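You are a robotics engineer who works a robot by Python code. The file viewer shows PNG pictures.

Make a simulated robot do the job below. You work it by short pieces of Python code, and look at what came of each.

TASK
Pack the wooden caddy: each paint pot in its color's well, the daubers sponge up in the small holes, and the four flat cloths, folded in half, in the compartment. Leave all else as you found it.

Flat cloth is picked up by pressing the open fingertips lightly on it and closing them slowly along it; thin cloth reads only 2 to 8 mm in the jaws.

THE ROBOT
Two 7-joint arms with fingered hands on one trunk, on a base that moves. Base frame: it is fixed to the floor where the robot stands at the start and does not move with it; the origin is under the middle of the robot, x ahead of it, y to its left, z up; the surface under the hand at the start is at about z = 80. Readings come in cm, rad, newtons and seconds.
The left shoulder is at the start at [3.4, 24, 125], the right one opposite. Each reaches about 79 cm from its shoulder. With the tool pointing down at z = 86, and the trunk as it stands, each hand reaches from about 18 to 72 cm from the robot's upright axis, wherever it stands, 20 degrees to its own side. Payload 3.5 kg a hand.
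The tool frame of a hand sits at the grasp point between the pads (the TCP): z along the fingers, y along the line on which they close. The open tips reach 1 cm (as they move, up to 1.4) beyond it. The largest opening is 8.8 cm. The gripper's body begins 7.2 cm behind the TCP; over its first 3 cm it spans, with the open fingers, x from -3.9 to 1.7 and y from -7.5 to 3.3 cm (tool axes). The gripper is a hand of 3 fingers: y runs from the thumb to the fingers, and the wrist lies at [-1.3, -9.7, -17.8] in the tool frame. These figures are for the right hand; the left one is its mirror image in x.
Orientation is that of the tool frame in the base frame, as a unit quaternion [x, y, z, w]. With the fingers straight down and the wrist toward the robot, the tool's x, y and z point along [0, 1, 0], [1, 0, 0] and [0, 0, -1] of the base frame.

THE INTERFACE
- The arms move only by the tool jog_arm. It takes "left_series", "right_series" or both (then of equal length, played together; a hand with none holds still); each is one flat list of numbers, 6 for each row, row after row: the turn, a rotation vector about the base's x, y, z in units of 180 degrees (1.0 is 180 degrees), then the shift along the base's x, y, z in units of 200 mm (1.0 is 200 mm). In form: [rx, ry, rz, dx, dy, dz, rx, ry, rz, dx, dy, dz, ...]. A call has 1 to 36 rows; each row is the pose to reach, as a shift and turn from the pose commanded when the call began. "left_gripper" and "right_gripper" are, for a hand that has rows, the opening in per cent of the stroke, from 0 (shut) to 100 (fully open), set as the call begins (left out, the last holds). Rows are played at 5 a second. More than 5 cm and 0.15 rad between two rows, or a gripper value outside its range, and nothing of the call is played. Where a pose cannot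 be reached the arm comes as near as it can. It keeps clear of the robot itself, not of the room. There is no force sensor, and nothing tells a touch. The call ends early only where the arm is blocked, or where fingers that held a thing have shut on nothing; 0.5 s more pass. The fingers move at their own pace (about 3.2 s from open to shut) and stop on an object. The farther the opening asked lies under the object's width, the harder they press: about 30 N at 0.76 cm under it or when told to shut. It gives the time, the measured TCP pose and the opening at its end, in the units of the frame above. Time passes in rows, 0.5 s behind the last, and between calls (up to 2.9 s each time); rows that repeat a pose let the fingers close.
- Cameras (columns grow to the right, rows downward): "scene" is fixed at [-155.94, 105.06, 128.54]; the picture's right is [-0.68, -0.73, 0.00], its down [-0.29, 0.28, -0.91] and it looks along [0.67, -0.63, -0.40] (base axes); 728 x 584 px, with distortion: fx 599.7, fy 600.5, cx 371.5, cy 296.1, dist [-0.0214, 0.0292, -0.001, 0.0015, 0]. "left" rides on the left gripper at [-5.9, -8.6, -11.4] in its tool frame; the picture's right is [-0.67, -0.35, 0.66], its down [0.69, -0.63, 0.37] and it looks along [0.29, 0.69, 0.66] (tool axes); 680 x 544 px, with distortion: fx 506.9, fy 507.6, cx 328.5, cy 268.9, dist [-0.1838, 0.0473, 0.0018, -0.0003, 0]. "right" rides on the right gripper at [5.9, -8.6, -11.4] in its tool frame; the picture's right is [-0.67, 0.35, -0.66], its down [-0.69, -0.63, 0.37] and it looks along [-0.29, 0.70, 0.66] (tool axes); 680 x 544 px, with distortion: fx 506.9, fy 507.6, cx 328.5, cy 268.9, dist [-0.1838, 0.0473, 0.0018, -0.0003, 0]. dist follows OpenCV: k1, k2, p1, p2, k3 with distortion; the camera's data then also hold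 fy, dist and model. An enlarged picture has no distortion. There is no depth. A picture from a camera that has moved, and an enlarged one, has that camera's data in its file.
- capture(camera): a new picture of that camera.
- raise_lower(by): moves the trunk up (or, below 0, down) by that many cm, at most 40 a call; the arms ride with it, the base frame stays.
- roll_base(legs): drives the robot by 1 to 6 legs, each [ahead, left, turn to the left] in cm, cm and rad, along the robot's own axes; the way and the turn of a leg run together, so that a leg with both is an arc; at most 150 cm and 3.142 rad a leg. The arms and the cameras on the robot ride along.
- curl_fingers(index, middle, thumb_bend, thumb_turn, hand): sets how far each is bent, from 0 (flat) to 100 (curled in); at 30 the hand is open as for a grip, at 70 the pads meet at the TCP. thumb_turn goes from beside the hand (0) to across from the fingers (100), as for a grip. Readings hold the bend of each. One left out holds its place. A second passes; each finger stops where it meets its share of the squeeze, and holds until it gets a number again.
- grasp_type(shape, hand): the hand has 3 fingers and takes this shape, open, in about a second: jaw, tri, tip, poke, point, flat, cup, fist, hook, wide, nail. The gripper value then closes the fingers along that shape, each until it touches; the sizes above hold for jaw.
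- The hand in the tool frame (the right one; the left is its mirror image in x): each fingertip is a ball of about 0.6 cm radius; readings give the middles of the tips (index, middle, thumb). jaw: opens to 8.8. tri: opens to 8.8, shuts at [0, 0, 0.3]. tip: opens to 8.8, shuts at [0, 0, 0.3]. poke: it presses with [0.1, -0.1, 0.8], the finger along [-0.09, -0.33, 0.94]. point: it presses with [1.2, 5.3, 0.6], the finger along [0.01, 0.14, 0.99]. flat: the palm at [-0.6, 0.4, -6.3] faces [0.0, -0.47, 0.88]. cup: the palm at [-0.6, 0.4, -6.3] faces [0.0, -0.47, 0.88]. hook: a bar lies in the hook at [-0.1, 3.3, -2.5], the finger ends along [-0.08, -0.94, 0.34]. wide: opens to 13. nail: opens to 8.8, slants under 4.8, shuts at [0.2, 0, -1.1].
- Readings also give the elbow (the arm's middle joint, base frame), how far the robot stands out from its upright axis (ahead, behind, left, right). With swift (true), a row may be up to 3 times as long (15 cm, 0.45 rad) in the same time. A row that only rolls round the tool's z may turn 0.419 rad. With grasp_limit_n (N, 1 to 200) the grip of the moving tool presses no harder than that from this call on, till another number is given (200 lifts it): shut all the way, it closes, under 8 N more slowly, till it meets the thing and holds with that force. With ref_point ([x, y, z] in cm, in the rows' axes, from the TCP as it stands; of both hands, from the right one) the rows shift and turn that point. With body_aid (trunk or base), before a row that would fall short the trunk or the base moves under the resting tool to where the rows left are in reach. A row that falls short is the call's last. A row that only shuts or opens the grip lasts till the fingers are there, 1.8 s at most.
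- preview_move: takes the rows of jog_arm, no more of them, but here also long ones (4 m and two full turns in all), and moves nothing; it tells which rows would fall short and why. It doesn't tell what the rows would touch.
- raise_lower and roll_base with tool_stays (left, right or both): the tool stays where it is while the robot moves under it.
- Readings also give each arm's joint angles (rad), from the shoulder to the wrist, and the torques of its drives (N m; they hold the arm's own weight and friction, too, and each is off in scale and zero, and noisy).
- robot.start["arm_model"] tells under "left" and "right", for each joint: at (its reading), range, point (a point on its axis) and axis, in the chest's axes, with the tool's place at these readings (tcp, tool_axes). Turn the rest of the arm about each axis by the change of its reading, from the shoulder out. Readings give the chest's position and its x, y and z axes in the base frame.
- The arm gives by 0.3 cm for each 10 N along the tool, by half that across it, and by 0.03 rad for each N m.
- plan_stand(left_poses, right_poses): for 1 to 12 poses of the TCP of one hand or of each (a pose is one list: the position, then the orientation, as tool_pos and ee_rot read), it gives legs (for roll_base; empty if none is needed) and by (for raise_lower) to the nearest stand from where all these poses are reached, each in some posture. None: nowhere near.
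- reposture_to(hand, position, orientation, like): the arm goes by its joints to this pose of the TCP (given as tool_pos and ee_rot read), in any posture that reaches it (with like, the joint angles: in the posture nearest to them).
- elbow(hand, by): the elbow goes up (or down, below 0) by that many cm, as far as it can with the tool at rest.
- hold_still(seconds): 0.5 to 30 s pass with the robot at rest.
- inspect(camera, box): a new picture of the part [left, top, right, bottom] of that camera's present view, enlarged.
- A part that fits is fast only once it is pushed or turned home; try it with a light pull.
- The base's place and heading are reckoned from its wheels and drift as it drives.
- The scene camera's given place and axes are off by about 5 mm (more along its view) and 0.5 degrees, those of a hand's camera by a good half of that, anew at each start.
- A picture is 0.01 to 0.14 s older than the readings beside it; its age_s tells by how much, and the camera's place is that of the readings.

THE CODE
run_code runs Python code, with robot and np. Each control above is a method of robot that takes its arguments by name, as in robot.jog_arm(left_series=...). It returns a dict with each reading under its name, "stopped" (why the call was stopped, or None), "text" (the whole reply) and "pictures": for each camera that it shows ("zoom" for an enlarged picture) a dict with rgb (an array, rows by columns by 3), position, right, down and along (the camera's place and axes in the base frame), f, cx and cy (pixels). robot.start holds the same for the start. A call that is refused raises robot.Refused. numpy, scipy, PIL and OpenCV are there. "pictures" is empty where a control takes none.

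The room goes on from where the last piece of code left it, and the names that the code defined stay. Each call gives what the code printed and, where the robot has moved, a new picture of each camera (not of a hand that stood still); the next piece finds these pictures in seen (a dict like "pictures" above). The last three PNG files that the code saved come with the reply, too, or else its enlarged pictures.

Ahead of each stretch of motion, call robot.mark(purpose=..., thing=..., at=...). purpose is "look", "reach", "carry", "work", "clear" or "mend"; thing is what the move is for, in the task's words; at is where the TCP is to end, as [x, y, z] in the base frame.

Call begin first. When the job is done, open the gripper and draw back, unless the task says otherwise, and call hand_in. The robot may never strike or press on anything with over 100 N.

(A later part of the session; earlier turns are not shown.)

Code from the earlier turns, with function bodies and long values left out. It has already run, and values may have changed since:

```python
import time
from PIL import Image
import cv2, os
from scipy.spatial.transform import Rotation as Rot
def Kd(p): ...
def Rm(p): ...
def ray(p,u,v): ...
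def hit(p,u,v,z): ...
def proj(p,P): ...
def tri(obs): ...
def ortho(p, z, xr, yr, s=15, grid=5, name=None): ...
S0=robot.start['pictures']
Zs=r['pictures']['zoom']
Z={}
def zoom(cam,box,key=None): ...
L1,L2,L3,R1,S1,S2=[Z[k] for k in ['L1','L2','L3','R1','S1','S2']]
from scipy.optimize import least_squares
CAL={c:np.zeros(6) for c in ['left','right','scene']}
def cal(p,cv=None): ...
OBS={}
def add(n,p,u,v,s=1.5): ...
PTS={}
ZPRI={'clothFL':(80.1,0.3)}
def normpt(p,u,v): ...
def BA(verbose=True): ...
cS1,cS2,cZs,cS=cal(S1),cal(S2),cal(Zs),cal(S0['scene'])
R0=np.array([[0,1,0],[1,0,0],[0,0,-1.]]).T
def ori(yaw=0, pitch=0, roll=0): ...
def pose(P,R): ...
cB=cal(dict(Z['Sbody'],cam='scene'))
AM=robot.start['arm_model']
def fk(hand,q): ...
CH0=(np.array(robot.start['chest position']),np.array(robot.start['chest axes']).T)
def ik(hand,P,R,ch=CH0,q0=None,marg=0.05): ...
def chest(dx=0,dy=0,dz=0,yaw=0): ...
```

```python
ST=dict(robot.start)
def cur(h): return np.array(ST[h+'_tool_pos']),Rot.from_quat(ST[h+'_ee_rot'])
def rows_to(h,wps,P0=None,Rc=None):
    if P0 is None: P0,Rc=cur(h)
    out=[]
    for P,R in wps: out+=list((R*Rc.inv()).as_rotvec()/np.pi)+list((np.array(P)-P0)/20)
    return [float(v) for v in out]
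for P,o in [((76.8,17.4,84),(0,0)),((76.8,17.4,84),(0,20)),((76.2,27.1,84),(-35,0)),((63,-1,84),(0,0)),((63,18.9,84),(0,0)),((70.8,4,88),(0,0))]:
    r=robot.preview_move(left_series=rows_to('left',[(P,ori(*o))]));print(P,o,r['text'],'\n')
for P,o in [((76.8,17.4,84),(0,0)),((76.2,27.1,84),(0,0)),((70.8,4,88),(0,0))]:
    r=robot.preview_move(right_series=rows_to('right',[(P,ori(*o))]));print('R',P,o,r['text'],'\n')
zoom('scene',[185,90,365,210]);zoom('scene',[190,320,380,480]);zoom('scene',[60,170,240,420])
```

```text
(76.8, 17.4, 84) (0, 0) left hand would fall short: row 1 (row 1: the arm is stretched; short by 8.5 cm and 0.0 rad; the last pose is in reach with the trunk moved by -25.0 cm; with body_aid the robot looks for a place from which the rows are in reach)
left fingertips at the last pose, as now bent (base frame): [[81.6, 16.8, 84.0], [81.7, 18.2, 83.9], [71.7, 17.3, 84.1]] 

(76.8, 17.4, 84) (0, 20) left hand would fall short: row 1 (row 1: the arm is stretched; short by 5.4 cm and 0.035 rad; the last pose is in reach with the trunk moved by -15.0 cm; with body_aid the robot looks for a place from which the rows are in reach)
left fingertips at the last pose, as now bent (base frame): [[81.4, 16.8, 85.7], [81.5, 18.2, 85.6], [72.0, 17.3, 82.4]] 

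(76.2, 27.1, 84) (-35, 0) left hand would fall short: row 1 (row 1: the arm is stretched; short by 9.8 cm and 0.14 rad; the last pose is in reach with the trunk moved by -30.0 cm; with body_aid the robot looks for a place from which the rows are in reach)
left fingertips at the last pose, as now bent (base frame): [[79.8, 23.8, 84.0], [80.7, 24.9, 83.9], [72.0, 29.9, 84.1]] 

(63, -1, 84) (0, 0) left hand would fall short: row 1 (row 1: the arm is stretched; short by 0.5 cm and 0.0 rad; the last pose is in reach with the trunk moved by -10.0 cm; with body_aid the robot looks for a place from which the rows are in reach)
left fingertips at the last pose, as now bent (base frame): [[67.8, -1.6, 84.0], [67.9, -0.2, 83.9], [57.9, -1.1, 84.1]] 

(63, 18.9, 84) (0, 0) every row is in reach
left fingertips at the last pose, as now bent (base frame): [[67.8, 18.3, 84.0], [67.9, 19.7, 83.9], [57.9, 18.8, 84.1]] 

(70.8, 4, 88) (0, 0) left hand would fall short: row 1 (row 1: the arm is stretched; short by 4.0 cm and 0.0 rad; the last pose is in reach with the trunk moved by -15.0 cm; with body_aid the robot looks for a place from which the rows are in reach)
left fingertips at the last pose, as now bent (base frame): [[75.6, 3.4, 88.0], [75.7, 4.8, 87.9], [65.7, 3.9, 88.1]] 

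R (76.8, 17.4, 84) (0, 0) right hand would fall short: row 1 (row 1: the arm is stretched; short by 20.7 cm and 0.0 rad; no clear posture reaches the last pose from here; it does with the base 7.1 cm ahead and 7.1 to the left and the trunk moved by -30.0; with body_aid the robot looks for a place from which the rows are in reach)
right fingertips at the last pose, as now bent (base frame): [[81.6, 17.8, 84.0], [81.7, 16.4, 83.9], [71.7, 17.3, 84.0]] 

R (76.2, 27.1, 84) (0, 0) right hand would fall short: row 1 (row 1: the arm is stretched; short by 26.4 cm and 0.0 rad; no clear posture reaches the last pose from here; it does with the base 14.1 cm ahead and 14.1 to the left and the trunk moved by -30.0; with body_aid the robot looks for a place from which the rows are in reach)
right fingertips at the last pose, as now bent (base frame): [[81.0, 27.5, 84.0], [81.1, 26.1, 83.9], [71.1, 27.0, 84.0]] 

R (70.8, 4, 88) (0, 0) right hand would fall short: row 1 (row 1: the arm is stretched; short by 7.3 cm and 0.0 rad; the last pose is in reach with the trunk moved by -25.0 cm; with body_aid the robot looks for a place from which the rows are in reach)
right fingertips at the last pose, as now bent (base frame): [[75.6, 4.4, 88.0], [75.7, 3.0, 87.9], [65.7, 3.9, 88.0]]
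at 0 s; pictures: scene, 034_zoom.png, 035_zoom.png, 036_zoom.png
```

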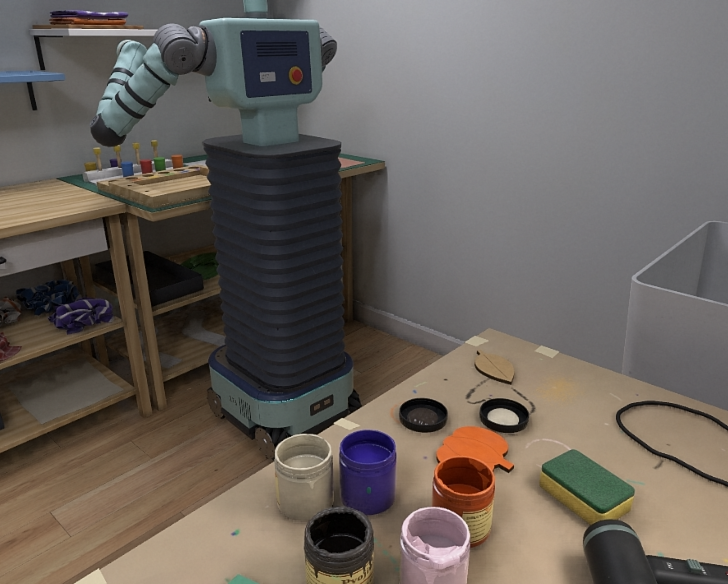

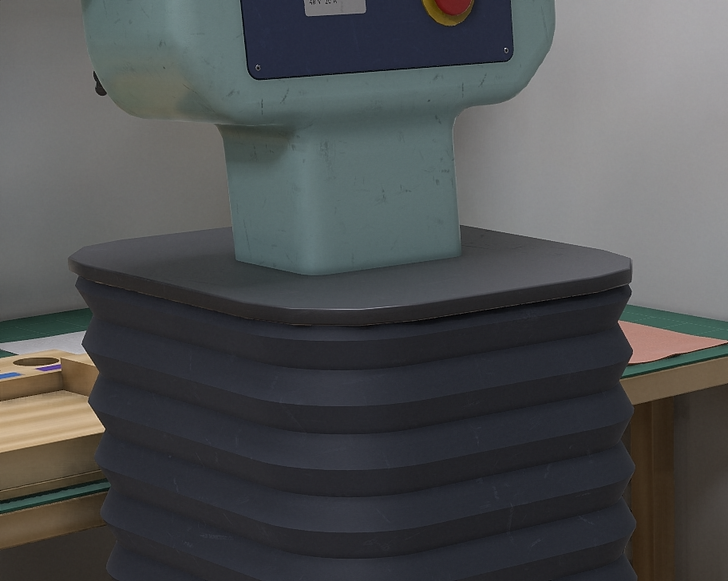

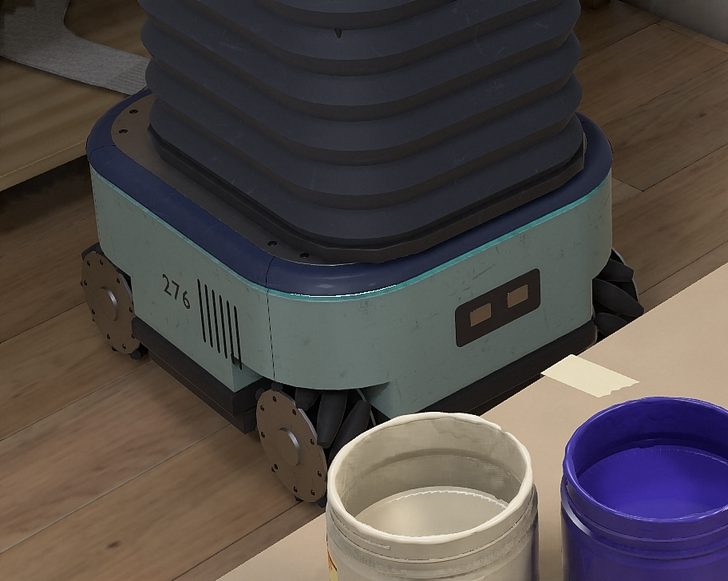

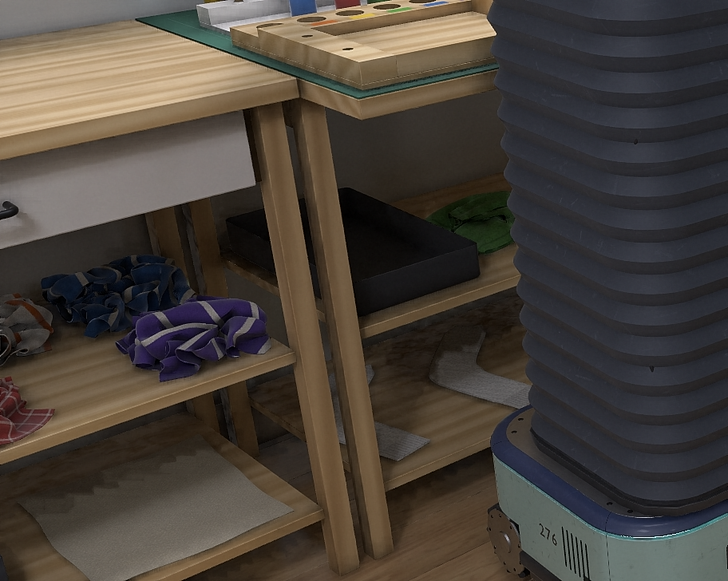

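```python
from scipy.ndimage import map_coordinates, gaussian_filter
PAR={};PRI={}
def setp(n,v,s=None):
    PAR[n]=float(v)
    if s is not None: PRI[n]=(float(v),s)
for c in ['left','right']:
    for i in range(6): setp(f'{c}{i}',0,.004 if i<3 else .25); PAR[f'{c}{i}']=CAL[c][i]
for i in range(6): setp(f'scene{i}',0,[.009,.009,.009,.5,.5,1][i]); PAR[f'scene{i}']=CAL['scene'][i]
def camv(c,P=None): P=P or PAR; return np.array([P[f'{c}{i}'] for i in range(6)])
def sync():
    for c in CAL: CAL[c]=camv(c)
def fproj(p,X,P):
    if '_R' not in p: p['_R']=Rm(p); p['_K']=Kd(p)
    cv=camv(p['cam'],P); c=((np.atleast_2d(X)-p['position'])@p['_R'].T-cv[3:])@cv2.Rodrigues(cv[:3])[0].T
    K,d=p['_K'];x=c[:,0]/c[:,2]; y=c[:,1]/c[:,2]; r2=x*x+y*y
    k=1+d[0]*r2+d[1]*r2*r2
    return np.stack([K[0,0]*(x*k+2*d[2]*x*y+d[3]*(r2+2*x*x))+K[0,2],K[1,1]*(y*k+d[2]*(r2+2*y*y)+2*d[3]*x*y)+K[1,2]],1)
def lab(p):
    if '_lab' not in p: p['_lab']=gaussian_filter(cv2.cvtColor(np.ascontiguousarray(p['rgb']),cv2.COLOR_RGB2LAB).astype(float),(.8,.8,0))
    return p['_lab']
def edges(p,uv,nr,k,wl=1.,thr=1.5):
    t=np.arange(-k,k+.01,.25);L=lab(p);H,W=L.shape[:2]
    xs=uv[:,0,None]+nr[:,0,None]*t;ys=uv[:,1,None]+nr[:,1,None]*t
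    pr=np.stack([map_coordinates(L[...,i],[ys,xs],order=1,mode='nearest')*w for i,w in enumerate([wl,1.5,1.5])],-1)
    g=np.linalg.norm(np.gradient(gaussian_filter(pr,(0,2,0)),axis=1),axis=2)*4
    j=(g*np.exp(-.5*(t/(k*1.2))**2)).argmax(1);gm=g[np.arange(len(j)),j]
    ok=(j>1)&(j<len(t)-2)&(gm>thr)&(uv[:,0]>k)&(uv[:,1]>k)&(uv[:,0]<W-k)&(uv[:,1]<H-k)
    return uv+nr*t[j][:,None],ok
# a body of revolution: frame function F(P)->(origin,R), rings G(P)->array of (r,z); parts = lists of ring indices
def body_pts(F,G,P,ri,ph,w=None,ri2=None):
    o,R=F(P);g=np.array(G(P));rz=g[ri] if w is None else g[ri]*(1-w[:,None])+g[ri2]*w[:,None]
    return o+np.stack([rz[:,0]*np.cos(ph),rz[:,0]*np.sin(ph),rz[:,1]],1)@R.T
def sil(p,F,G,parts,k=6,step=5,mask=None,wl=.6,sg=1.,use=None):
    n=120;ph=np.arange(n)*2*np.pi/n;hs=[];S=[]
    for pa in parts:
        ri=np.repeat(pa,n);pp=np.tile(ph,len(pa));uv=fproj(p,body_pts(F,G,PAR,ri,pp),PAR)
        h=cv2.convexHull(uv.astype(np.float32),returnPoints=False)[:,0];hs.append(uv[h].astype(np.float32));c=uv[h].mean(0);s=[];acc=0
        for a,b in zip(h,np.roll(h,-1)):
            d=uv[b]-uv[a];L=np.linalg.norm(d)
            if L<1e-6: continue
            nr=np.array([d[1],-d[0]])/L
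            if nr@(uv[a]-c)<0: nr=-nr
            while acc<L:
                w=acc/L;dp=(pp[b]-pp[a]+np.pi)%(2*np.pi)-np.pi;s.append((ri[a],ri[b],w,pp[a]+dp*w,nr[0],nr[1]));acc+=step
            acc-=L
        S.append(np.array(s))
    out=[]
    for i,s in enumerate(S):
        if use is not None and i not in use: continue
        uv=fproj(p,body_pts(F,G,PAR,s[:,0].astype(int),s[:,3],s[:,2],s[:,1].astype(int)),PAR)
        keep=np.array([all(cv2.pointPolygonTest(hs[j],(float(u),float(v)),True)<-2 for j in range(len(S)) if j!=i) for u,v in uv])
        out.append(s[keep])
    s=np.concatenate(out);uv=fproj(p,body_pts(F,G,PAR,s[:,0].astype(int),s[:,3],s[:,2],s[:,1].astype(int)),PAR)
    e,ok=edges(p,uv,s[:,4:],k,wl)
    if mask is not None: ok&=mask(e,s)
    s=s[ok];a,b=s[:,0].astype(int),s[:,1].astype(int)
    return dict(p=p,gen=lambda P:body_pts(F,G,P,a,s[:,3],s[:,2],b),nr=s[:,4:],e=e[ok],sg=sg)
def curve(p,gen,k=6,mask=None,wl=1.,sg=1.,closed=True,thr=1.5):
    uv=fproj(p,gen(PAR),PAR);d=(np.roll(uv,-1,0)-np.roll(uv,1,0)) if closed else np.gradient(uv,axis=0)
    nr=np.stack([d[:,1],-d[:,0]],1);nr/=np.linalg.norm(nr,axis=1)[:,None]
    e,ok=edges(p,uv,nr,k,wl,thr)
    if mask is not None: ok&=mask(e,None)
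    return dict(p=p,gen=lambda P:gen(P)[ok],nr=nr[ok],e=e[ok],sg=sg)
def eres(E,P): return ((fproj(E['p'],E['gen'](P),P)-E['e'])*E['nr']).sum(1)
def solve(free,Es,extra=None):
    Es=[E for E in Es if len(E['e'])>2];free=list(free)
    pr=[i for i,n in enumerate(free) if n in PRI];m=np.array([PRI[free[i]] for i in pr]).reshape(-1,2)
    def f(x):
        P=dict(PAR);P.update(zip(free,x));o=[]
        for E in Es:
            r=eres(E,P)/E['sg'];r=np.sign(r)*np.sqrt(np.log1p(r*r));o.append(r*min(1,np.sqrt(12/len(r))))
        o.append((x[pr]-m[:,0])/m[:,1])
        if extra: o.append(extra(P))
        return np.concatenate(o)
    r=least_squares(f,[PAR[n] for n in free],x_scale='jac',max_nfev=40);PAR.update(zip(free,map(float,r.x)));sync()
    try: sd=np.sqrt(np.diag(np.linalg.inv(r.jac.T@r.jac)))
    except Exception: sd=np.zeros(len(free))
    return dict(zip(free,sd))
def show(p,Es,name,crop=None,sc=1):
    im=cv2.resize(np.ascontiguousarray(p['rgb']),None,fx=sc,fy=sc,interpolation=cv2.INTER_CUBIC)
    for E in Es:
        if E['p'] is not p or len(E['e'])==0: continue
        for (u,v),(a,b) in zip(E['e'],fproj(p,E['gen'](PAR),PAR)):
            cv2.circle(im,(int(round((u+.5)*sc-.5)),int(round((v+.5)*sc-.5))),1,(255,0,255),-1);cv2.circle(im,(int(round((a+.5)*sc-.5)),int(round((b+.5)*sc-.5))),1,(0,255,255),-1)
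    if name: Image.fromarray(im).save(name)
    return im
def fr(n): return lambda P:(np.array([P[n+'.x'],P[n+'.y'],P[n+'.z']]),cv2.Rodrigues(np.array([P.get(n+'.a',0.),P.get(n+'.b',0.),0.]))[0])
setp('rb',1.85,.2);setp('rl',1.97,.2);setp('H',5.1,.4);setp('hl',1.1,.15)
potG=lambda P:[(P['rb']-.1,0),(P['rb'],.12),(P['rb'],P['H']-P['hl']),(P['rl'],P['H']-P['hl']),(P['rl'],P['H']-.15),(P['rl']-.13,P['H'])]
potParts=[[0,1,2],[3,4,5]]
for n in ['blue','red','green','orange','yellow','purple']:
    setp(n+'.x',PTS[n][0]);setp(n+'.y',PTS[n][1]);setp(n+'.z',PTS[n][2]-5.1)
setp('c.x',51.03);setp('c.y',22.68);setp('c.z',82.53);setp('c.yaw',np.radians(4.4));setp('pitch',6.23);setp('rw',2.05)
def cad(P,a,b,z=0):
    c,s=np.cos(P['c.yaw']),np.sin(P['c.yaw']);a,b,z=np.broadcast_arrays(a,b,z)
    return np.stack([P['c.x']+c*a-s*b,P['c.y']+s*a+c*b,P['c.z']+z],-1)
WI=dict(red=-1,orange=0,yellow=1,green=2,blue=3,purple=4)
PH=np.arange(60)*2*np.pi/60
def wellgen(n): return lambda P:cad(P,P['rw']*np.cos(PH),-WI[n]*P['pitch']+P['rw']*np.sin(PH))
def startE(k):
    Es=[sil(L1,fr(n),potG,potParts,k) for n in ['red','green','orange']]+[sil(L2,fr('blue'),potG,potParts,k),sil(R1,fr('orange'),potG,potParts,k),sil(R1,fr('green'),potG,potParts,k)]
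    Es+=[curve(L3,wellgen(n),k) for n in ['red','orange','yellow','green']]+[curve(L1,wellgen('blue'),k),curve(R1,wellgen('purple'),k)]
    return Es
free=['rb','rl','H','hl','c.x','c.y','c.yaw','pitch','rw']+[n+'.'+a for n in ['blue','red','green','orange'] for a in 'xy']
for n in ['blue','red','green','orange']: PAR[n+'.z']=80.55
for k in (10,6,4):
    Es=startE(k);solve(free,Es)
print({n:round(PAR[n],3) for n in free});print([np.median(abs(eres(E,PAR))).round(2) for E in Es])
show(L1,Es,'a.png');show(L3,Es,'b.png');show(R1,Es,'c.png');
```

```text
{'rb': 1.979, 'rl': 2.046, 'H': 5.254, 'hl': 1.1, 'c.x': 51.136, 'c.y': 22.688, 'c.yaw': 0.075, 'pitch': 6.229, 'rw': 2.088, 'blue.x': 63.139, 'blue.y': 18.947, 'red.x': 62.712, 'red.y': 11.905, 'green.x': 63.191, 'green.y': 6.369, 'orange.x': 63.278, 'orange.y': -0.856}
[np.float64(0.26), np.float64(0.49), np.float64(0.53), np.float64(0.49), np.float64(0.77), np.float64(0.26), np.float64(0.26), np.float64(0.25), np.float64(0.24), np.float64(0.23), np.float64(0.23), np.float64(1.69)]
at 0 s; pictures: a.png, b.png, c.png
```

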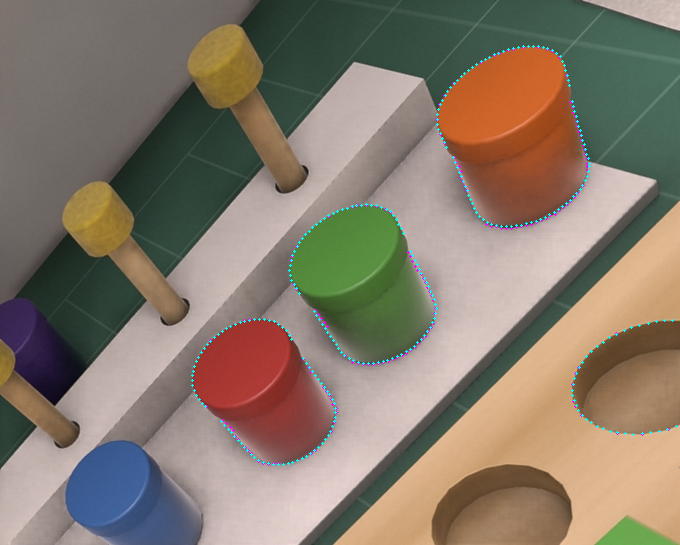

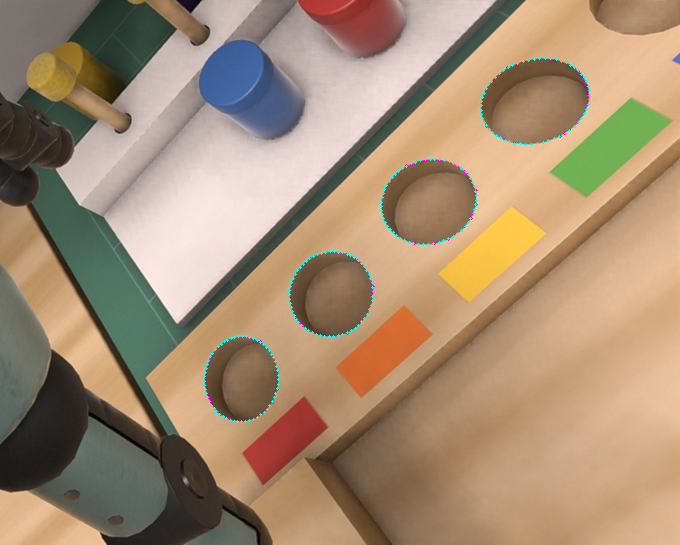

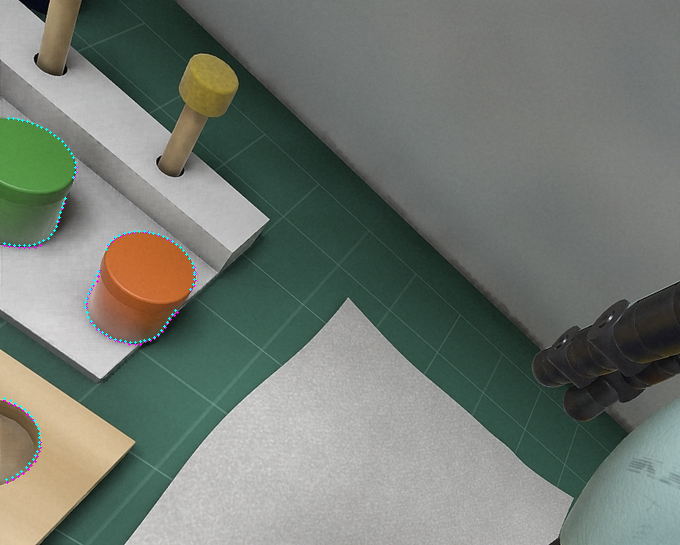

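```python
from scipy.spatial.transform import Slerp
PIC={}
def upd(r,quiet=False):
    for k,v in r.items():
        if k not in('pictures','text'): ST[k]=v
    for c,p in r.get('pictures',{}).items(): p['cam']=c; PIC[c]=p
    if r.get('stopped'): print('STOPPED:',r['stopped'])
    if not quiet: rep()
    return r
def rep(hs=('left','right')):
    for h in hs:
        P,R=cur(h);e=(R*Rot.from_matrix(R0).inv()).as_euler('ZYX',degrees=True)
        print(h,P,'ypr',(e*[1,-1,1]).round(1),'w',ST[h+'_gripper_width'],'elbow',ST[h+'_elbow'],'q',np.round(ST[h+'_joint angles'],2))
    print('t',ST['time_s'],'chest',ST['chest position'],ST['chest axes'][0],'base',ST['robot x, y, heading'],ST['trunk travel left (down, up)'])
def chnow(): return (np.array(ST['chest position']),np.array(ST['chest axes']).T)
def dense(P0,Rc,wps,rad=3.):
    # polyline with rounded corners; returns dense positions and rotations
    Ps=[np.array(P0,float)]+[np.array(w[0],float) for w in wps];Rs=[Rc]
    for w in wps: Rs.append(w[1] if len(w)>1 and w[1] is not None else Rs[-1])
    n=len(Ps);pts=[Ps[0]];par=[0.]
    for i in range(1,n):
        if i<n-1:
            a,b=Ps[i]-Ps[i-1],Ps[i+1]-Ps[i];la,lb=np.linalg.norm(a)+1e-9,np.linalg.norm(b)+1e-9
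            r=wps[i-1][2] if len(wps[i-1])>2 else rad
            ra,rb=min(r,la*.5),min(r,lb*.5);A,B=Ps[i]-a/la*ra,Ps[i]+b/lb*rb
            for t in np.linspace(0,1,25)[1:]: pts.append(pts[-1]*0+ (A0:=(prevB if i>1 else Ps[0]))*(1-t)+A*t);par.append((prevp if i>1 else 0)*(1-t)+(i-ra/la)*t)
            for t in np.linspace(0,1,15)[1:]: pts.append((1-t)**2*A+2*t*(1-t)*Ps[i]+t*t*B);par.append((i-ra/la)*(1-t)+(i+rb/lb)*t)
            prevB,prevp=B,i+rb/lb
        else:
            A0,p0=(prevB,prevp) if n>2 else (Ps[0],0)
            for t in np.linspace(0,1,25)[1:]: pts.append(A0*(1-t)+Ps[i]*t);par.append(p0*(1-t)+i*t)
    return np.array(pts),np.array(par),Slerp(np.arange(n),Rot.concatenate(Rs))
def path(h,wps,v=3.5,w=.12,v0=1.2,v1=.6,acc=1.,n=None,rad=3.,start=None):
    P0,Rc=start or cur(h);pts,par,sl=dense(P0,Rc,wps,rad);par=np.clip(par,0,len(wps));Rd=sl(par)
    ds=np.maximum(np.linalg.norm(np.diff(pts,axis=0),axis=1),(Rd[1:]*Rd[:-1].inv()).magnitude()*v/w)+1e-9
    s=np.concatenate([[0],np.cumsum(ds)]);ss=np.linspace(0,s[-1],400)
    vel=np.minimum(v,np.minimum(np.sqrt(v0**2+2*acc*ss),np.sqrt(v1**2+2*acc*(s[-1]-ss))))
    t=np.concatenate([[0],np.cumsum(np.diff(ss)/(.5*(vel[1:]+vel[:-1])))]);N=max(int(np.ceil(t[-1])),n or 1)
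    sk=np.interp(np.linspace(0,t[-1],N+1)[1:],t,ss)
    return [(np.array([np.interp(x,s,pts[:,j]) for j in range(3)]),sl(np.interp(x,s,par))) for x in sk]
def go(L=None,R=None,gl=None,gr=None,hold=0,pre=0,quiet=False,dry=False,lim=None,**kw):
    W={h:w for h,w in (('left',L),('right',R)) if w is not None}
    n=max(len(path(h,w,**kw)) for h,w in W.items());kw['n']=max(n,kw.get('n') or 0);a={}
    for h,w in W.items():
        pa=path(h,w,**kw);pa=[cur(h)]*pre+pa+[pa[-1]]*hold;a[h+'_series']=rows_to(h,pa)
    pv=robot.preview_move(**a)['text']
    if dry or 'fall short' in pv: print(len(pa),'rows;',pv); return None
    if gl is not None: a['left_gripper']=float(gl)
    if gr is not None: a['right_gripper']=float(gr)
    if lim is not None: a['grasp_limit_n']=lim
    return upd(robot.jog_arm(**a),quiet)
def grip(gl=None,gr=None,n=1,lim=None,quiet=False):
    a={}
    if gl is not None: a.update(left_series=[0.]*6*n,left_gripper=float(gl))
    if gr is not None: a.update(right_series=[0.]*6*n,right_gripper=float(gr))
    if lim is not None: a['grasp_limit_n']=lim
    return upd(robot.jog_arm(**a),quiet)
def zoom(cam,box,key=None):
    r=robot.inspect(camera=cam,box=[int(b) for b in box]); p=r['pictures']['zoom'];p['cam']=cam
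    if key: Z[key]=p
    return p
def mark(pu,th,at): robot.mark(purpose=pu,thing=th,at=[round(float(a),1) for a in at])
def pct(w): return w/8.8*100
D=ori()
mark('reach','blue paint pot',[63.1,18.9,89.5])
upd(robot.raise_lower(by=-10))
go(L=[((63.1,18.95,89.5),D)],R=[((50,-31,97),D)],gl=pct(6.0))
```

```text
left [43.02 22.12 95.27] ypr [0.2 0.  0.3] w 8.77 elbow [21.9, 49.3, 108.4] q [ 0.83  1.23 -0.63  2.41  1.44 -1.87  1.82]
right [ 51.62 -14.5   96.3 ] ypr [-0.2  0.4 -0.1] w 8.77 elbow [27.0, -27.8, 92.5] q [ 0.78  0.26 -0.18  2.04  1.21 -2.58  1.52]
t 1.8 chest [1.55, 0.08, 114.72] [0.9897, -0.0001, -0.1432] base [0.17, 0.23, 0.001] [-22.4, 23.0]
left [63.09 18.87 89.52] ypr [ 0.2 -0.1 -0.1] w 6.13 elbow [31.1, 38.2, 103.7] q [ 1.06  0.76 -0.74  1.51  1.13 -1.53  1.26]
right [ 49.98 -31.02  97.01] ypr [ 0.  -0.5  0.2] w 8.77 elbow [22.8, -37.1, 92.7] q [ 0.62  0.51  0.2   2.08  1.47 -2.5   1.21]
t 4.4 chest [1.64, -0.02, 114.7] [0.9895, 0.0, -0.1442] base [0.17, 0.23, 0.001] [-22.4, 23.0]
at 5 s; pictures: scene, right, left
```

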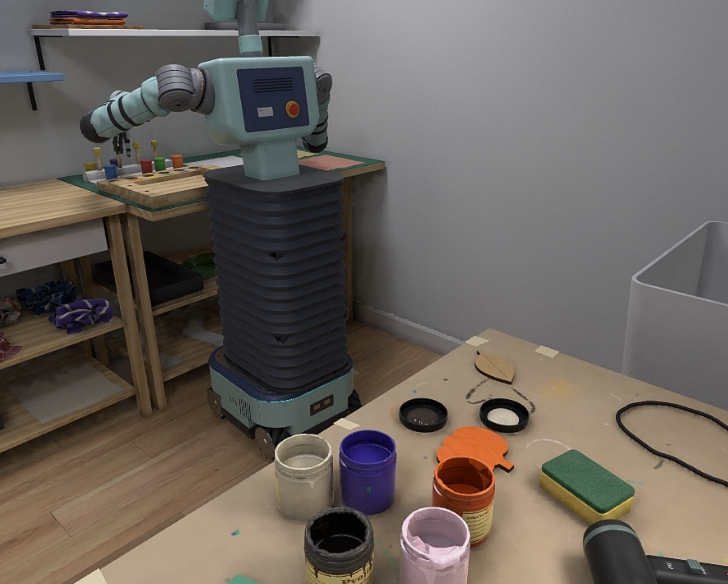

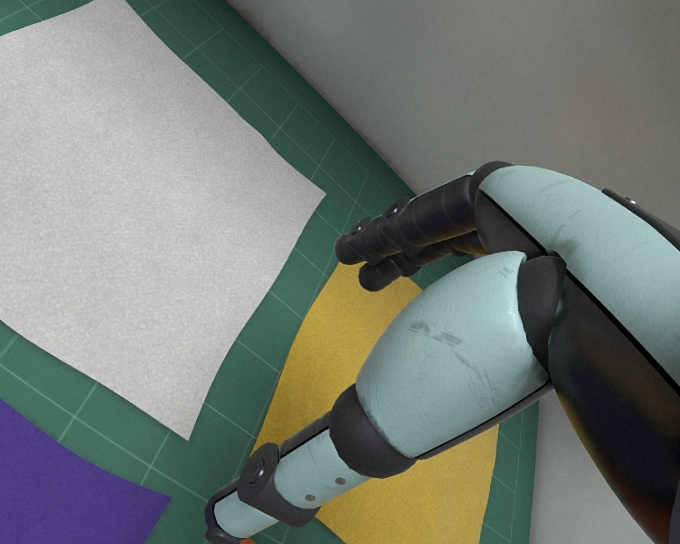

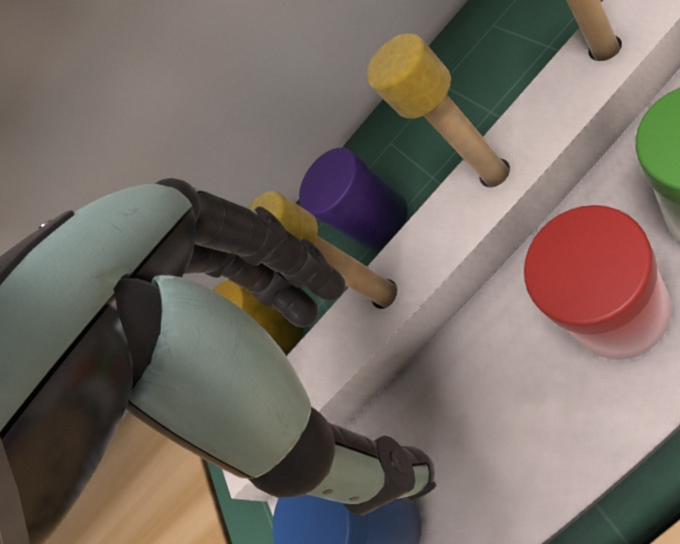

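```python
A1=PIC['left'];RA1=PIC['right']
setp('rs',1.2,.2);setp('hs',2.0,.3);setp('rsh',.55,.1);setp('rh',.7,.1)
def dauG(Lv): return lambda P:[(P['rs']-.15,0),(P['rs'],-.15),(P['rs'],-P['hs']+.1),(P['rs']-.1,-P['hs']),(P['rsh'],-P['hs']),(P['rsh'],-Lv)]
dauParts=[[0,1,2,3],[4,5]]
for n in ['d1','d2','d3','d4']:
    for a,v in zip('xyz',PTS[n]): setp(n+'.'+a,v)
    setp(n+'.a',0,.06);setp(n+'.b',0,.06)
HP=dict(h1=PTS['h1'],h2=(PTS['h1']+PTS['h3'])/2,h3=PTS['h3'],h4=PTS['h4'])
for n,v in HP.items(): setp(n+'.x',v[0]);setp(n+'.y',v[1])
setp('hz',83.0);setp('pz',80.55);setp('tz',80.0)
def circ(n,zn,rn): return lambda P:np.stack([P[n+'.x']+P[rn]*np.cos(PH),P[n+'.y']+P[rn]*np.sin(PH),P[zn]+0*PH],1)
def frz(n,zn): return lambda P:(np.array([P[n+'.x'],P[n+'.y'],P[zn]]),np.eye(3))
def inside(p,F,G,parts,m=2):
    n=40;ph=np.arange(n)*2*np.pi/n
    hs=[cv2.convexHull(fproj(p,body_pts(F,G,PAR,np.repeat(pa,n),np.tile(ph,len(pa))),PAR).astype(np.float32)) for pa in parts]
    return lambda e:np.array([any(cv2.pointPolygonTest(h,(float(u),float(v)),True)>-m for h in hs) for u,v in e],bool)
def notin(*fs): return lambda e,s: ~np.any([f(e) for f in fs],axis=0)
def poly(pts): 
    c=np.array(pts,np.float32);return lambda e:np.array([cv2.pointPolygonTest(c,(float(u),float(v)),False)>=0 for u,v in e],bool)
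HANDL=poly([(0,280),(70,205),(165,172),(260,200),(352,270),(350,300),(320,330),(295,345),(320,400),(420,440),(445,480),(400,515),(350,522),(260,505),(130,420),(50,544),(0,544)])
def dsil(p,n,k,mask=None,Lv=7.6):
    m=lambda e,s:~((s[:,0]==5)&(s[:,1]==5))&(mask(e,s) if mask else True)
    return sil(p,fr(n),dauG(Lv),dauParts,k,mask=m,step=4)
def hole(p,i,k): return curve(p,circ(f'h{i}','hz','rh'),k,mask=notin(inside(p,fr(f'd{i}'),dauG(8.3),dauParts,3)))
def backmask(p,d):
    # hide what lies behind the rack's bar or the dauber
    bar=poly(fproj(p,np.array([[74.2,-1.7,83],[71.1,32.3,83],[60,32,83],[60,-2,83]]),PAR))
    return notin(bar,inside(p,fr(d),dauG(8.3),dauParts,3),*([HANDL] if p is A1 else []))
def allE(k):
    Es=[sil(L1,frz(n,'pz'),potG,potParts,k) for n in ['red','green','orange']]+[sil(L2,frz('blue','pz'),potG,potParts,k),sil(R1,frz('orange','pz'),potG,potParts,k),sil(R1,frz('green','pz'),potG,potParts,k)]
    Es+=[curve(L3,wellgen(n),k) for n in ['red','orange','yellow','green']]+[curve(L1,wellgen('blue'),k),curve(R1,wellgen('purple'),k)]
    Es+=[sil(A1,frz(n,'pz'),potG,potParts,k,mask=notin(HANDL)) for n in ['red','green','blue']]
    Es+=[dsil(L2,'d1',k),dsil(L2,'d2',k),dsil(L1,'d3',k),dsil(L1,'d4',k),dsil(R1,'d4',k),dsil(A1,'d3',k),dsil(A1,'d2',k,notin(HANDL))]
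    Es+=[hole(L2,1,k),hole(L2,2,k),hole(L2,3,k),hole(L1,4,k),hole(R1,4,k),hole(R1,3,k),hole(A1,2,k),hole(A1,3,k),hole(A1,4,k)]
    Es+=[sil(L2,frz('purple','tz'),potG,potParts,k,mask=backmask(L2,'d2')),sil(A1,frz('purple','tz'),potG,potParts,k,mask=backmask(A1,'d2')),sil(L2,frz('yellow','tz'),potG,potParts,k,mask=backmask(L2,'d1'))]
    return Es
def sceneE(k):
    top=lambda e,s:(s[:,0]>=3)
    return [sil(S1,frz(n,'pz'),potG,potParts,k,mask=top) for n in ['blue','red','green']]+[sil(S2,frz('orange','pz'),potG,potParts,k,mask=top),sil(S1,frz('yellow','tz'),potG,potParts,k,mask=top)]+[dsil(S1,n,k,Lv=5) for n in['d1','d3','d4']]+[curve(S1,wellgen(n),min(k,4)) for n in['orange','yellow','green']]+[curve(S2,wellgen(n),min(k,4)) for n in['blue','purple']]
setp('purple.x',77.2);setp('yellow.x',76.3);PAR['tz']=79.7
free=['rb','rl','H','c.x','c.y','c.z','c.yaw','pitch','rw','pz','tz','hz','rs','hs','rsh','rh']+[n+'.'+a for n in ['blue','red','green','orange','yellow','purple','h1','h2','h3','h4'] for a in 'xy']+[f'd{i}.{a}' for i in range(1,5) for a in 'xyzab']+[f'{c}{i}' for c in['left','right','scene'] for i in range(6)]
same=lambda P:np.array([(P[f'd{i}.z']-P['d3.z'])/.03 for i in (1,2,4)])
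t0=time.time()
for k in (10,6,4):
    Es=allE(k)+sceneE(k);sd=solve(free,Es,same)
print(time.time()-t0);print({n:(round(PAR[n],3),round(float(sd[n]),3)) for n in free});print([float(np.median(abs(eres(E,PAR))).round(2)) for E in Es])
show(A1,Es,'a.png',sc=1.5);show(L2,Es,'b.png');show(S1,Es,'c.png');
```

```text
Traceback (most recent call last):
  File "code12", line 1, in <module>
    A1=PIC['left'];RA1=PIC['right']
       ~~~^^^^^^^^
KeyError: 'left'
at 5 s; pictures: none, as the robot has not moved
```

```python
def cap(c):
    r=robot.capture(camera=c);p=r['pictures'][c];p['cam']=c;PIC[c]=p;return p
A1=cap('left');RA1=cap('right')
setp('rs',1.2,.2);setp('hs',2.0,.3);setp('rsh',.55,.1);setp('rh',.7,.1)
def dauG(Lv): return lambda P:[(P['rs']-.15,0),(P['rs'],-.15),(P['rs'],-P['hs']+.1),(P['rs']-.1,-P['hs']),(P['rsh'],-P['hs']),(P['rsh'],-Lv)]
dauParts=[[0,1,2,3],[4,5]]
for n in ['d1','d2','d3','d4']:
    for a,v in zip('xyz',PTS[n]): setp(n+'.'+a,v)
    setp(n+'.a',0,.06);setp(n+'.b',0,.06)
HP=dict(h1=PTS['h1'],h2=(PTS['h1']+PTS['h3'])/2,h3=PTS['h3'],h4=PTS['h4'])
for n,v in HP.items(): setp(n+'.x',v[0]);setp(n+'.y',v[1])
setp('hz',83.0);setp('pz',80.55);setp('tz',80.0)
def circ(n,zn,rn): return lambda P:np.stack([P[n+'.x']+P[rn]*np.cos(PH),P[n+'.y']+P[rn]*np.sin(PH),P[zn]+0*PH],1)
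def frz(n,zn): return lambda P:(np.array([P[n+'.x'],P[n+'.y'],P[zn]]),np.eye(3))
def inside(p,F,G,parts,m=2):
    n=40;ph=np.arange(n)*2*np.pi/n
    hs=[cv2.convexHull(fproj(p,body_pts(F,G,PAR,np.repeat(pa,n),np.tile(ph,len(pa))),PAR).astype(np.float32)) for pa in parts]
    return lambda e:np.array([any(cv2.pointPolygonTest(h,(float(u),float(v)),True)>-m for h in hs) for u,v in e],bool)
def notin(*fs): return lambda e,s: ~np.any([f(e) for f in fs],axis=0)
def poly(pts): 
    c=np.array(pts,np.float32);return lambda e:np.array([cv2.pointPolygonTest(c,(float(u),float(v)),False)>=0 for u,v in e],bool)
HANDL=poly([(0,280),(70,205),(165,172),(260,200),(352,270),(350,300),(320,330),(295,345),(320,400),(420,440),(445,480),(400,515),(350,522),(260,505),(130,420),(50,544),(0,544)])
def dsil(p,n,k,mask=None,Lv=7.6):
    m=lambda e,s:~((s[:,0]==5)&(s[:,1]==5))&(mask(e,s) if mask else True)
    return sil(p,fr(n),dauG(Lv),dauParts,k,mask=m,step=4)
def hole(p,i,k): return curve(p,circ(f'h{i}','hz','rh'),k,mask=notin(inside(p,fr(f'd{i}'),dauG(8.3),dauParts,3)))
def backmask(p,d):
    bar=poly(fproj(p,np.array([[73.9,-1.7,83],[70.8,32.3,83],[60,32,83],[60,-2,83]]),PAR))
    return notin(bar,inside(p,fr(d),dauG(8.3),dauParts,3),*([HANDL] if p is A1 else []))
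def allE(k):
    Es=[sil(L1,frz(n,'pz'),potG,potParts,k) for n in ['red','green','orange']]+[sil(L2,frz('blue','pz'),potG,potParts,k),sil(R1,frz('orange','pz'),potG,potParts,k),sil(R1,frz('green','pz'),potG,potParts,k)]
    Es+=[curve(L3,wellgen(n),k) for n in ['red','orange','yellow','green']]+[curve(L1,wellgen('blue'),k),curve(R1,wellgen('purple'),k)]
    Es+=[sil(A1,frz(n,'pz'),potG,potParts,k,mask=notin(HANDL)) for n in ['red','green','blue']]
    Es+=[dsil(L2,'d1',k),dsil(L2,'d2',k),dsil(L1,'d3',k),dsil(L1,'d4',k),dsil(R1,'d4',k),dsil(A1,'d3',k),dsil(A1,'d2',k,notin(HANDL))]
    Es+=[hole(L2,1,k),hole(L2,2,k),hole(L2,3,k),hole(L1,4,k),hole(R1,4,k),hole(R1,3,k),hole(A1,2,k),hole(A1,3,k),hole(A1,4,k)]
    Es+=[sil(L2,frz('purple','tz'),potG,potParts,k,mask=backmask(L2,'d2')),sil(A1,frz('purple','tz'),potG,potParts,k,mask=backmask(A1,'d2')),sil(L2,frz('yellow','tz'),potG,potParts,k,mask=backmask(L2,'d1'))]
    return Es
def sceneE(k):
    top=lambda e,s:(s[:,0]>=3)
    return [sil(S1,frz(n,'pz'),potG,potParts,k,mask=top) for n in ['blue','red','green']]+[sil(S2,frz('orange','pz'),potG,potParts,k,mask=top),sil(S1,frz('yellow','tz'),potG,potParts,k,mask=top)]+[dsil(S1,n,k,Lv=5) for n in['d1','d3','d4']]+[curve(S1,wellgen(n),min(k,4)) for n in['orange','yellow','green']]+[curve(S2,wellgen(n),min(k,4)) for n in['blue','purple']]
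setp('purple.x',77.2);setp('yellow.x',76.3);PAR['tz']=79.7
free=['rb','rl','H','c.x','c.y','c.z','c.yaw','pitch','rw','pz','tz','hz','rs','hs','rsh','rh']+[n+'.'+a for n in ['blue','red','green','orange','yellow','purple','h1','h2','h3','h4'] for a in 'xy']+[f'd{i}.{a}' for i in range(1,5) for a in 'xyzab']+[f'{c}{i}' for c in['left','right','scene'] for i in range(6)]
same=lambda P:np.array([(P[f'd{i}.z']-P['d3.z'])/.03 for i in (1,2,4)])
t0=time.time()
for k in (10,6,4):
    Es=allE(k)+sceneE(k);sd=solve(free,Es,same)
print(time.time()-t0);print({n:(round(PAR[n],3),round(float(sd[n]),3)) for n in free});print([float(np.median(abs(eres(E,PAR))).round(2)) for E in Es])
show(A1,Es,'a.png',sc=1.5);show(L2,Es,'b.png');show(S1,Es,'c.png');
```

```text
9.401606321334839
{'rb': (1.937, 0.008), 'rl': (2.036, 0.007), 'H': (5.317, 0.03), 'c.x': (50.96, 0.183), 'c.y': (22.545, 0.181), 'c.z': (82.766, 0.18), 'c.yaw': (0.073, 0.002), 'pitch': (6.199, 0.01), 'rw': (2.073, 0.006), 'pz': (80.686, 0.187), 'tz': (79.887, 0.194), 'hz': (83.274, 0.189), 'rs': (1.197, 0.008), 'hs': (2.026, 0.029), 'rsh': (0.6, 0.006), 'rh': (0.745, 0.005), 'blue.x': (62.884, 0.183), 'blue.y': (18.792, 0.181), 'red.x': (62.447, 0.182), 'red.y': (11.782, 0.181), 'green.x': (62.882, 0.182), 'green.y': (6.293, 0.18), 'orange.x': (62.946, 0.184), 'orange.y': (-0.878, 0.18), 'yellow.x': (75.359, 0.195), 'yellow.y': (27.303, 0.185), 'purple.x': (76.345, 0.192), 'purple.y': (17.575, 0.183), 'h1.x': (68.821, 0.198), 'h1.y': (26.33, 0.182), 'h2.x': (69.405, 0.186), 'h2.y': (18.854, 0.182), 'h3.x': (70.005, 0.188), 'h3.y': (11.375, 0.182), 'h4.x': (70.597, 0.187), 'h4.y': (3.898, 0.183), 'd1.x': (68.809, 0.194), 'd1.y': (26.338, 0.184), 'd1.z': (91.287, 0.186), 'd1.a': (-0.001, 0.006), 'd1.b': (-0.004, 0.017), 'd2.x':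 (69.419, 0.196), 'd2.y': (18.829, 0.184), 'd2.z': (91.27, 0.187), 'd2.a': (0.005, 0.006), 'd2.b': (-0.02, 0.021), 'd3.x': (69.992, 0.192), 'd3.y': (11.379, 0.183), 'd3.z': (91.285, 0.185), 'd3.a': (0.001, 0.006), 'd3.b': (-0.003, 0.027), 'd4.x': (70.587, 0.188), 'd4.y': (3.901, 0.181), 'd4.z': (91.288, 0.186), 'd4.a': (-0.001, 0.005), 'd4.b': (-0.004, 0.011), 'left0': (0.002, 0.001), 'left1': (-0.0, 0.001), 'left2': (-0.001, 0.001), 'left3': (-0.176, 0.184), 'left4': (-0.135, 0.182), 'left5': (-0.147, 0.176), 'right0': (0.002, 0.003), 'right1': (0.001, 0.003), 'right2': (-0.0, 0.002), 'right3': (-0.183, 0.184), 'right4': (0.068, 0.183), 'right5': (0.106, 0.181), 'scene0': (-0.006, 0.001), 'scene1': (-0.008, 0.001), 'scene2': (0.001, 0.001), 'scene3': (0.122, 0.339), 'scene4': (0.153, 0.379), 'scene5': (0.489, 0.409)}
[0.26, 0.26, 0.27, 0.32, 0.25, 0.25, 0.24, 0.24, 0.24, 0.23, 0.22, 0.24, 0.24, 0.24, 1.41, 0.24, 0.5, 0.23, 0.27, 0.22, 0.25, 0.52, 0.04, 0.03, 0.04, 0.02, 0.02, 0.05, 0.03, 0.06, 0.01, 0.34, 0.27, 0.29, 0.03, 0.26, 0.01, 0.25, 0.02, 0.13, 0.25, 0.25, 0.24, 0.24, 0.25, 0.12, 0.12]
at 5 s; pictures: a.png, b.png, c.png
```

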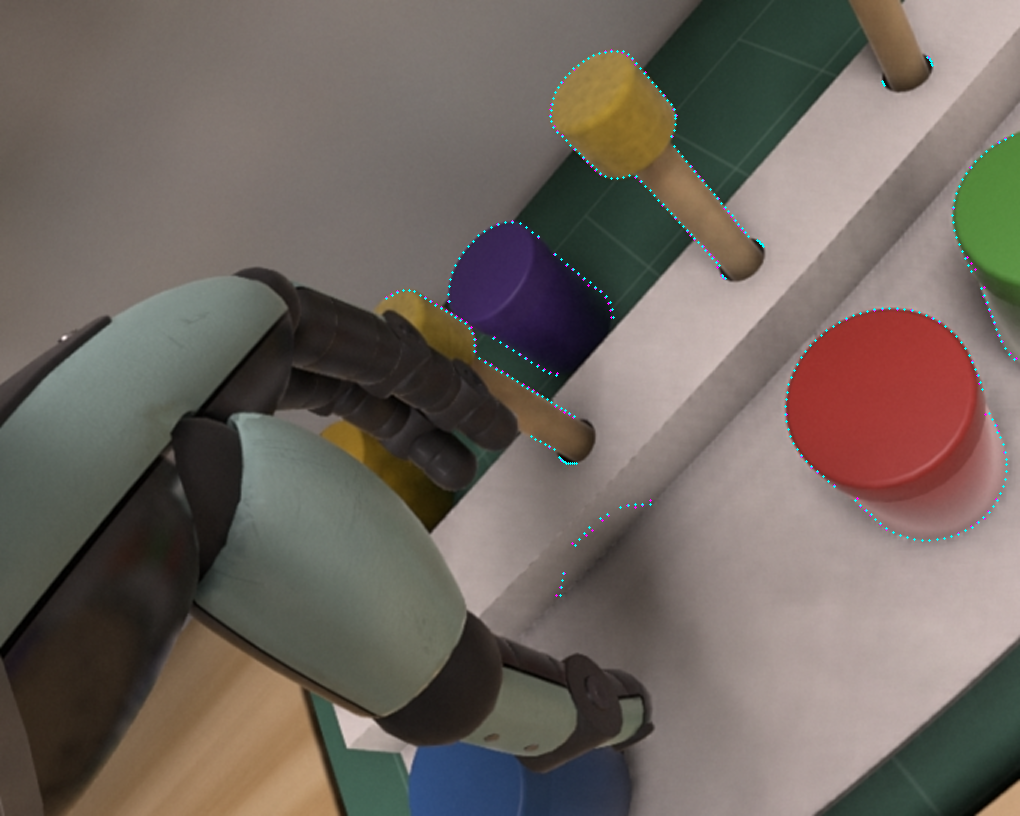

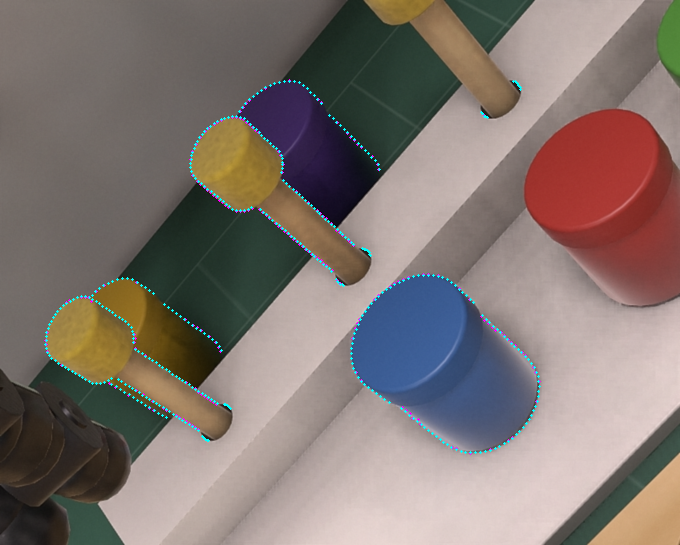

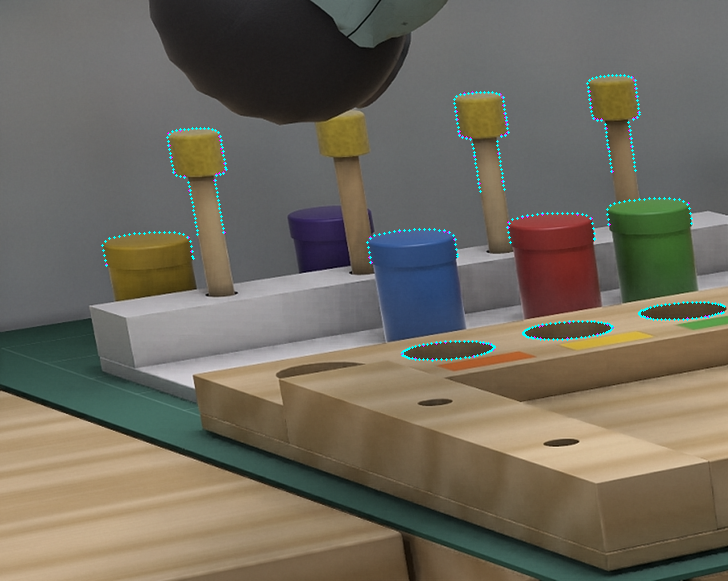

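```python
print(ST['left_fingertips'])
def xy(n): return np.array([PAR[n+'.x'],PAR[n+'.y']])
P=[*xy('blue'),85.1]
mark('reach','blue paint pot',P)
go(L=[(P,D)],v=2,quiet=True)
grip(gl=pct(2.6),lim=12)
print(ST['left_fingertips'],ST['left_bend'])
```

```text
[[-0.45, 3.62, 0.4], [0.89, 3.53, 0.27], [0.05, -3.63, 0.28]]
left [62.86 18.77 85.14] ypr [-0.3 -0.1 -0.1] w 2.36 elbow [30.3, 37.8, 101.7] q [ 1.    0.72 -0.77  1.47  1.04 -1.43  1.22]
right [ 49.99 -31.03  96.99] ypr [-0.2 -0.5  0.2] w 8.77 elbow [22.8, -37.1, 92.7] q [ 0.62  0.51  0.2   2.08  1.47 -2.5   1.21]
t 7.4 chest [1.65, -0.02, 114.7] [0.9895, 0.0001, -0.1443] base [0.17, 0.23, 0.001] [-22.4, 23.0]
[[-0.51, 1.73, 0.45], [0.93, 1.87, 0.29], [0.01, -2.04, 0.3]] [58.0, 58.0, 59.0, 100.0]
at 8 s; pictures: scene, left
```

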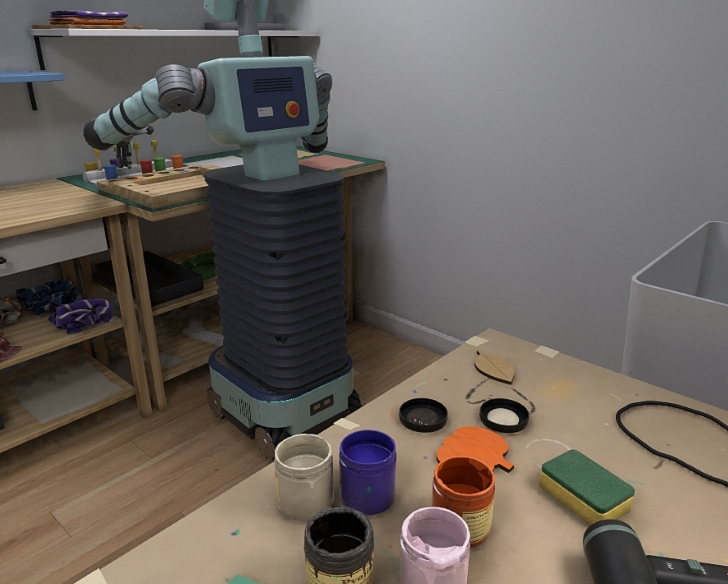

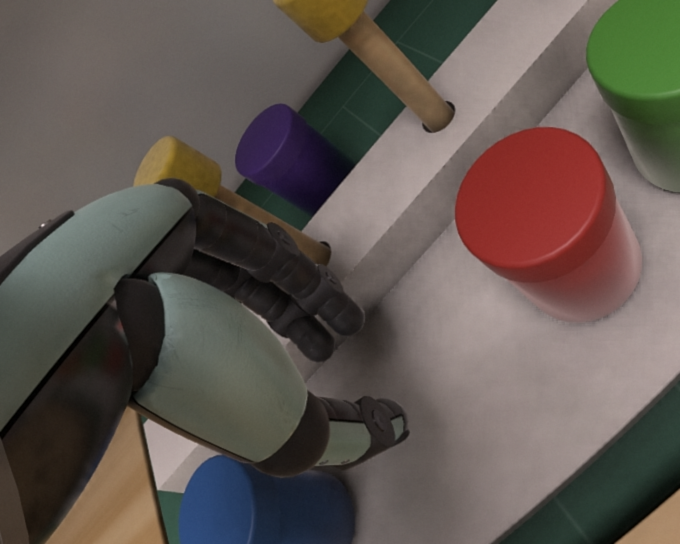

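```python
A2=cap('left')
S3=zoom('scene',[70,115,190,210],'S3')
cA1,cA2=cal(A1),cal(A2)
print(hit(cA2,216,500,86.0),hit(cA1,312,522,86.0))
X=hit(cA2,216,505,86.0);PAR['blue.x'],PAR['blue.y']=X[:2]
HANDL2=poly([(0,280),(70,205),(165,172),(260,200),(372,310),(340,365),(320,390),(410,395),(415,440),(350,475),(270,482),(130,420),(50,544),(0,544)])
for k in (15,8,4):
    Es=[sil(A2,frz('blue','pz'),potG,potParts,k,mask=notin(HANDL2)),sil(A1,frz('blue','pz'),potG,potParts,k,mask=notin(HANDL))]
    solve(['blue.x','blue.y'],Es)
print(xy('blue'),[float(np.median(abs(eres(E,PAR))).round(2)) for E in Es])
E2=[sil(A2,frz(n,'pz'),potG,potParts,4) for n in['red','green']]+[sil(A2,frz('purple','tz'),potG,potParts,4),dsil(A2,'d3',4)]
print([float(np.median(abs(eres(E,PAR))).round(2)) for E in E2])
E3=[sil(S3,frz(n,'pz'),potG,potParts,4) for n in['blue','red','green','orange']]+[sil(S3,frz('yellow','tz'),potG,potParts,4)]
show(A2,Es+E2,'a.png');show(A1,Es,'b.png');show(S3,E3,'c.png');
```

```text
[61.81527065 25.00700408 86.        ] [61.39038869 25.13384361 86.        ]
[61.45983429 25.44249713] [0.32, 0.32]
[0.5, 0.5, 0.25, 0.25]
at 8 s; pictures: a.png, b.png, c.png
```

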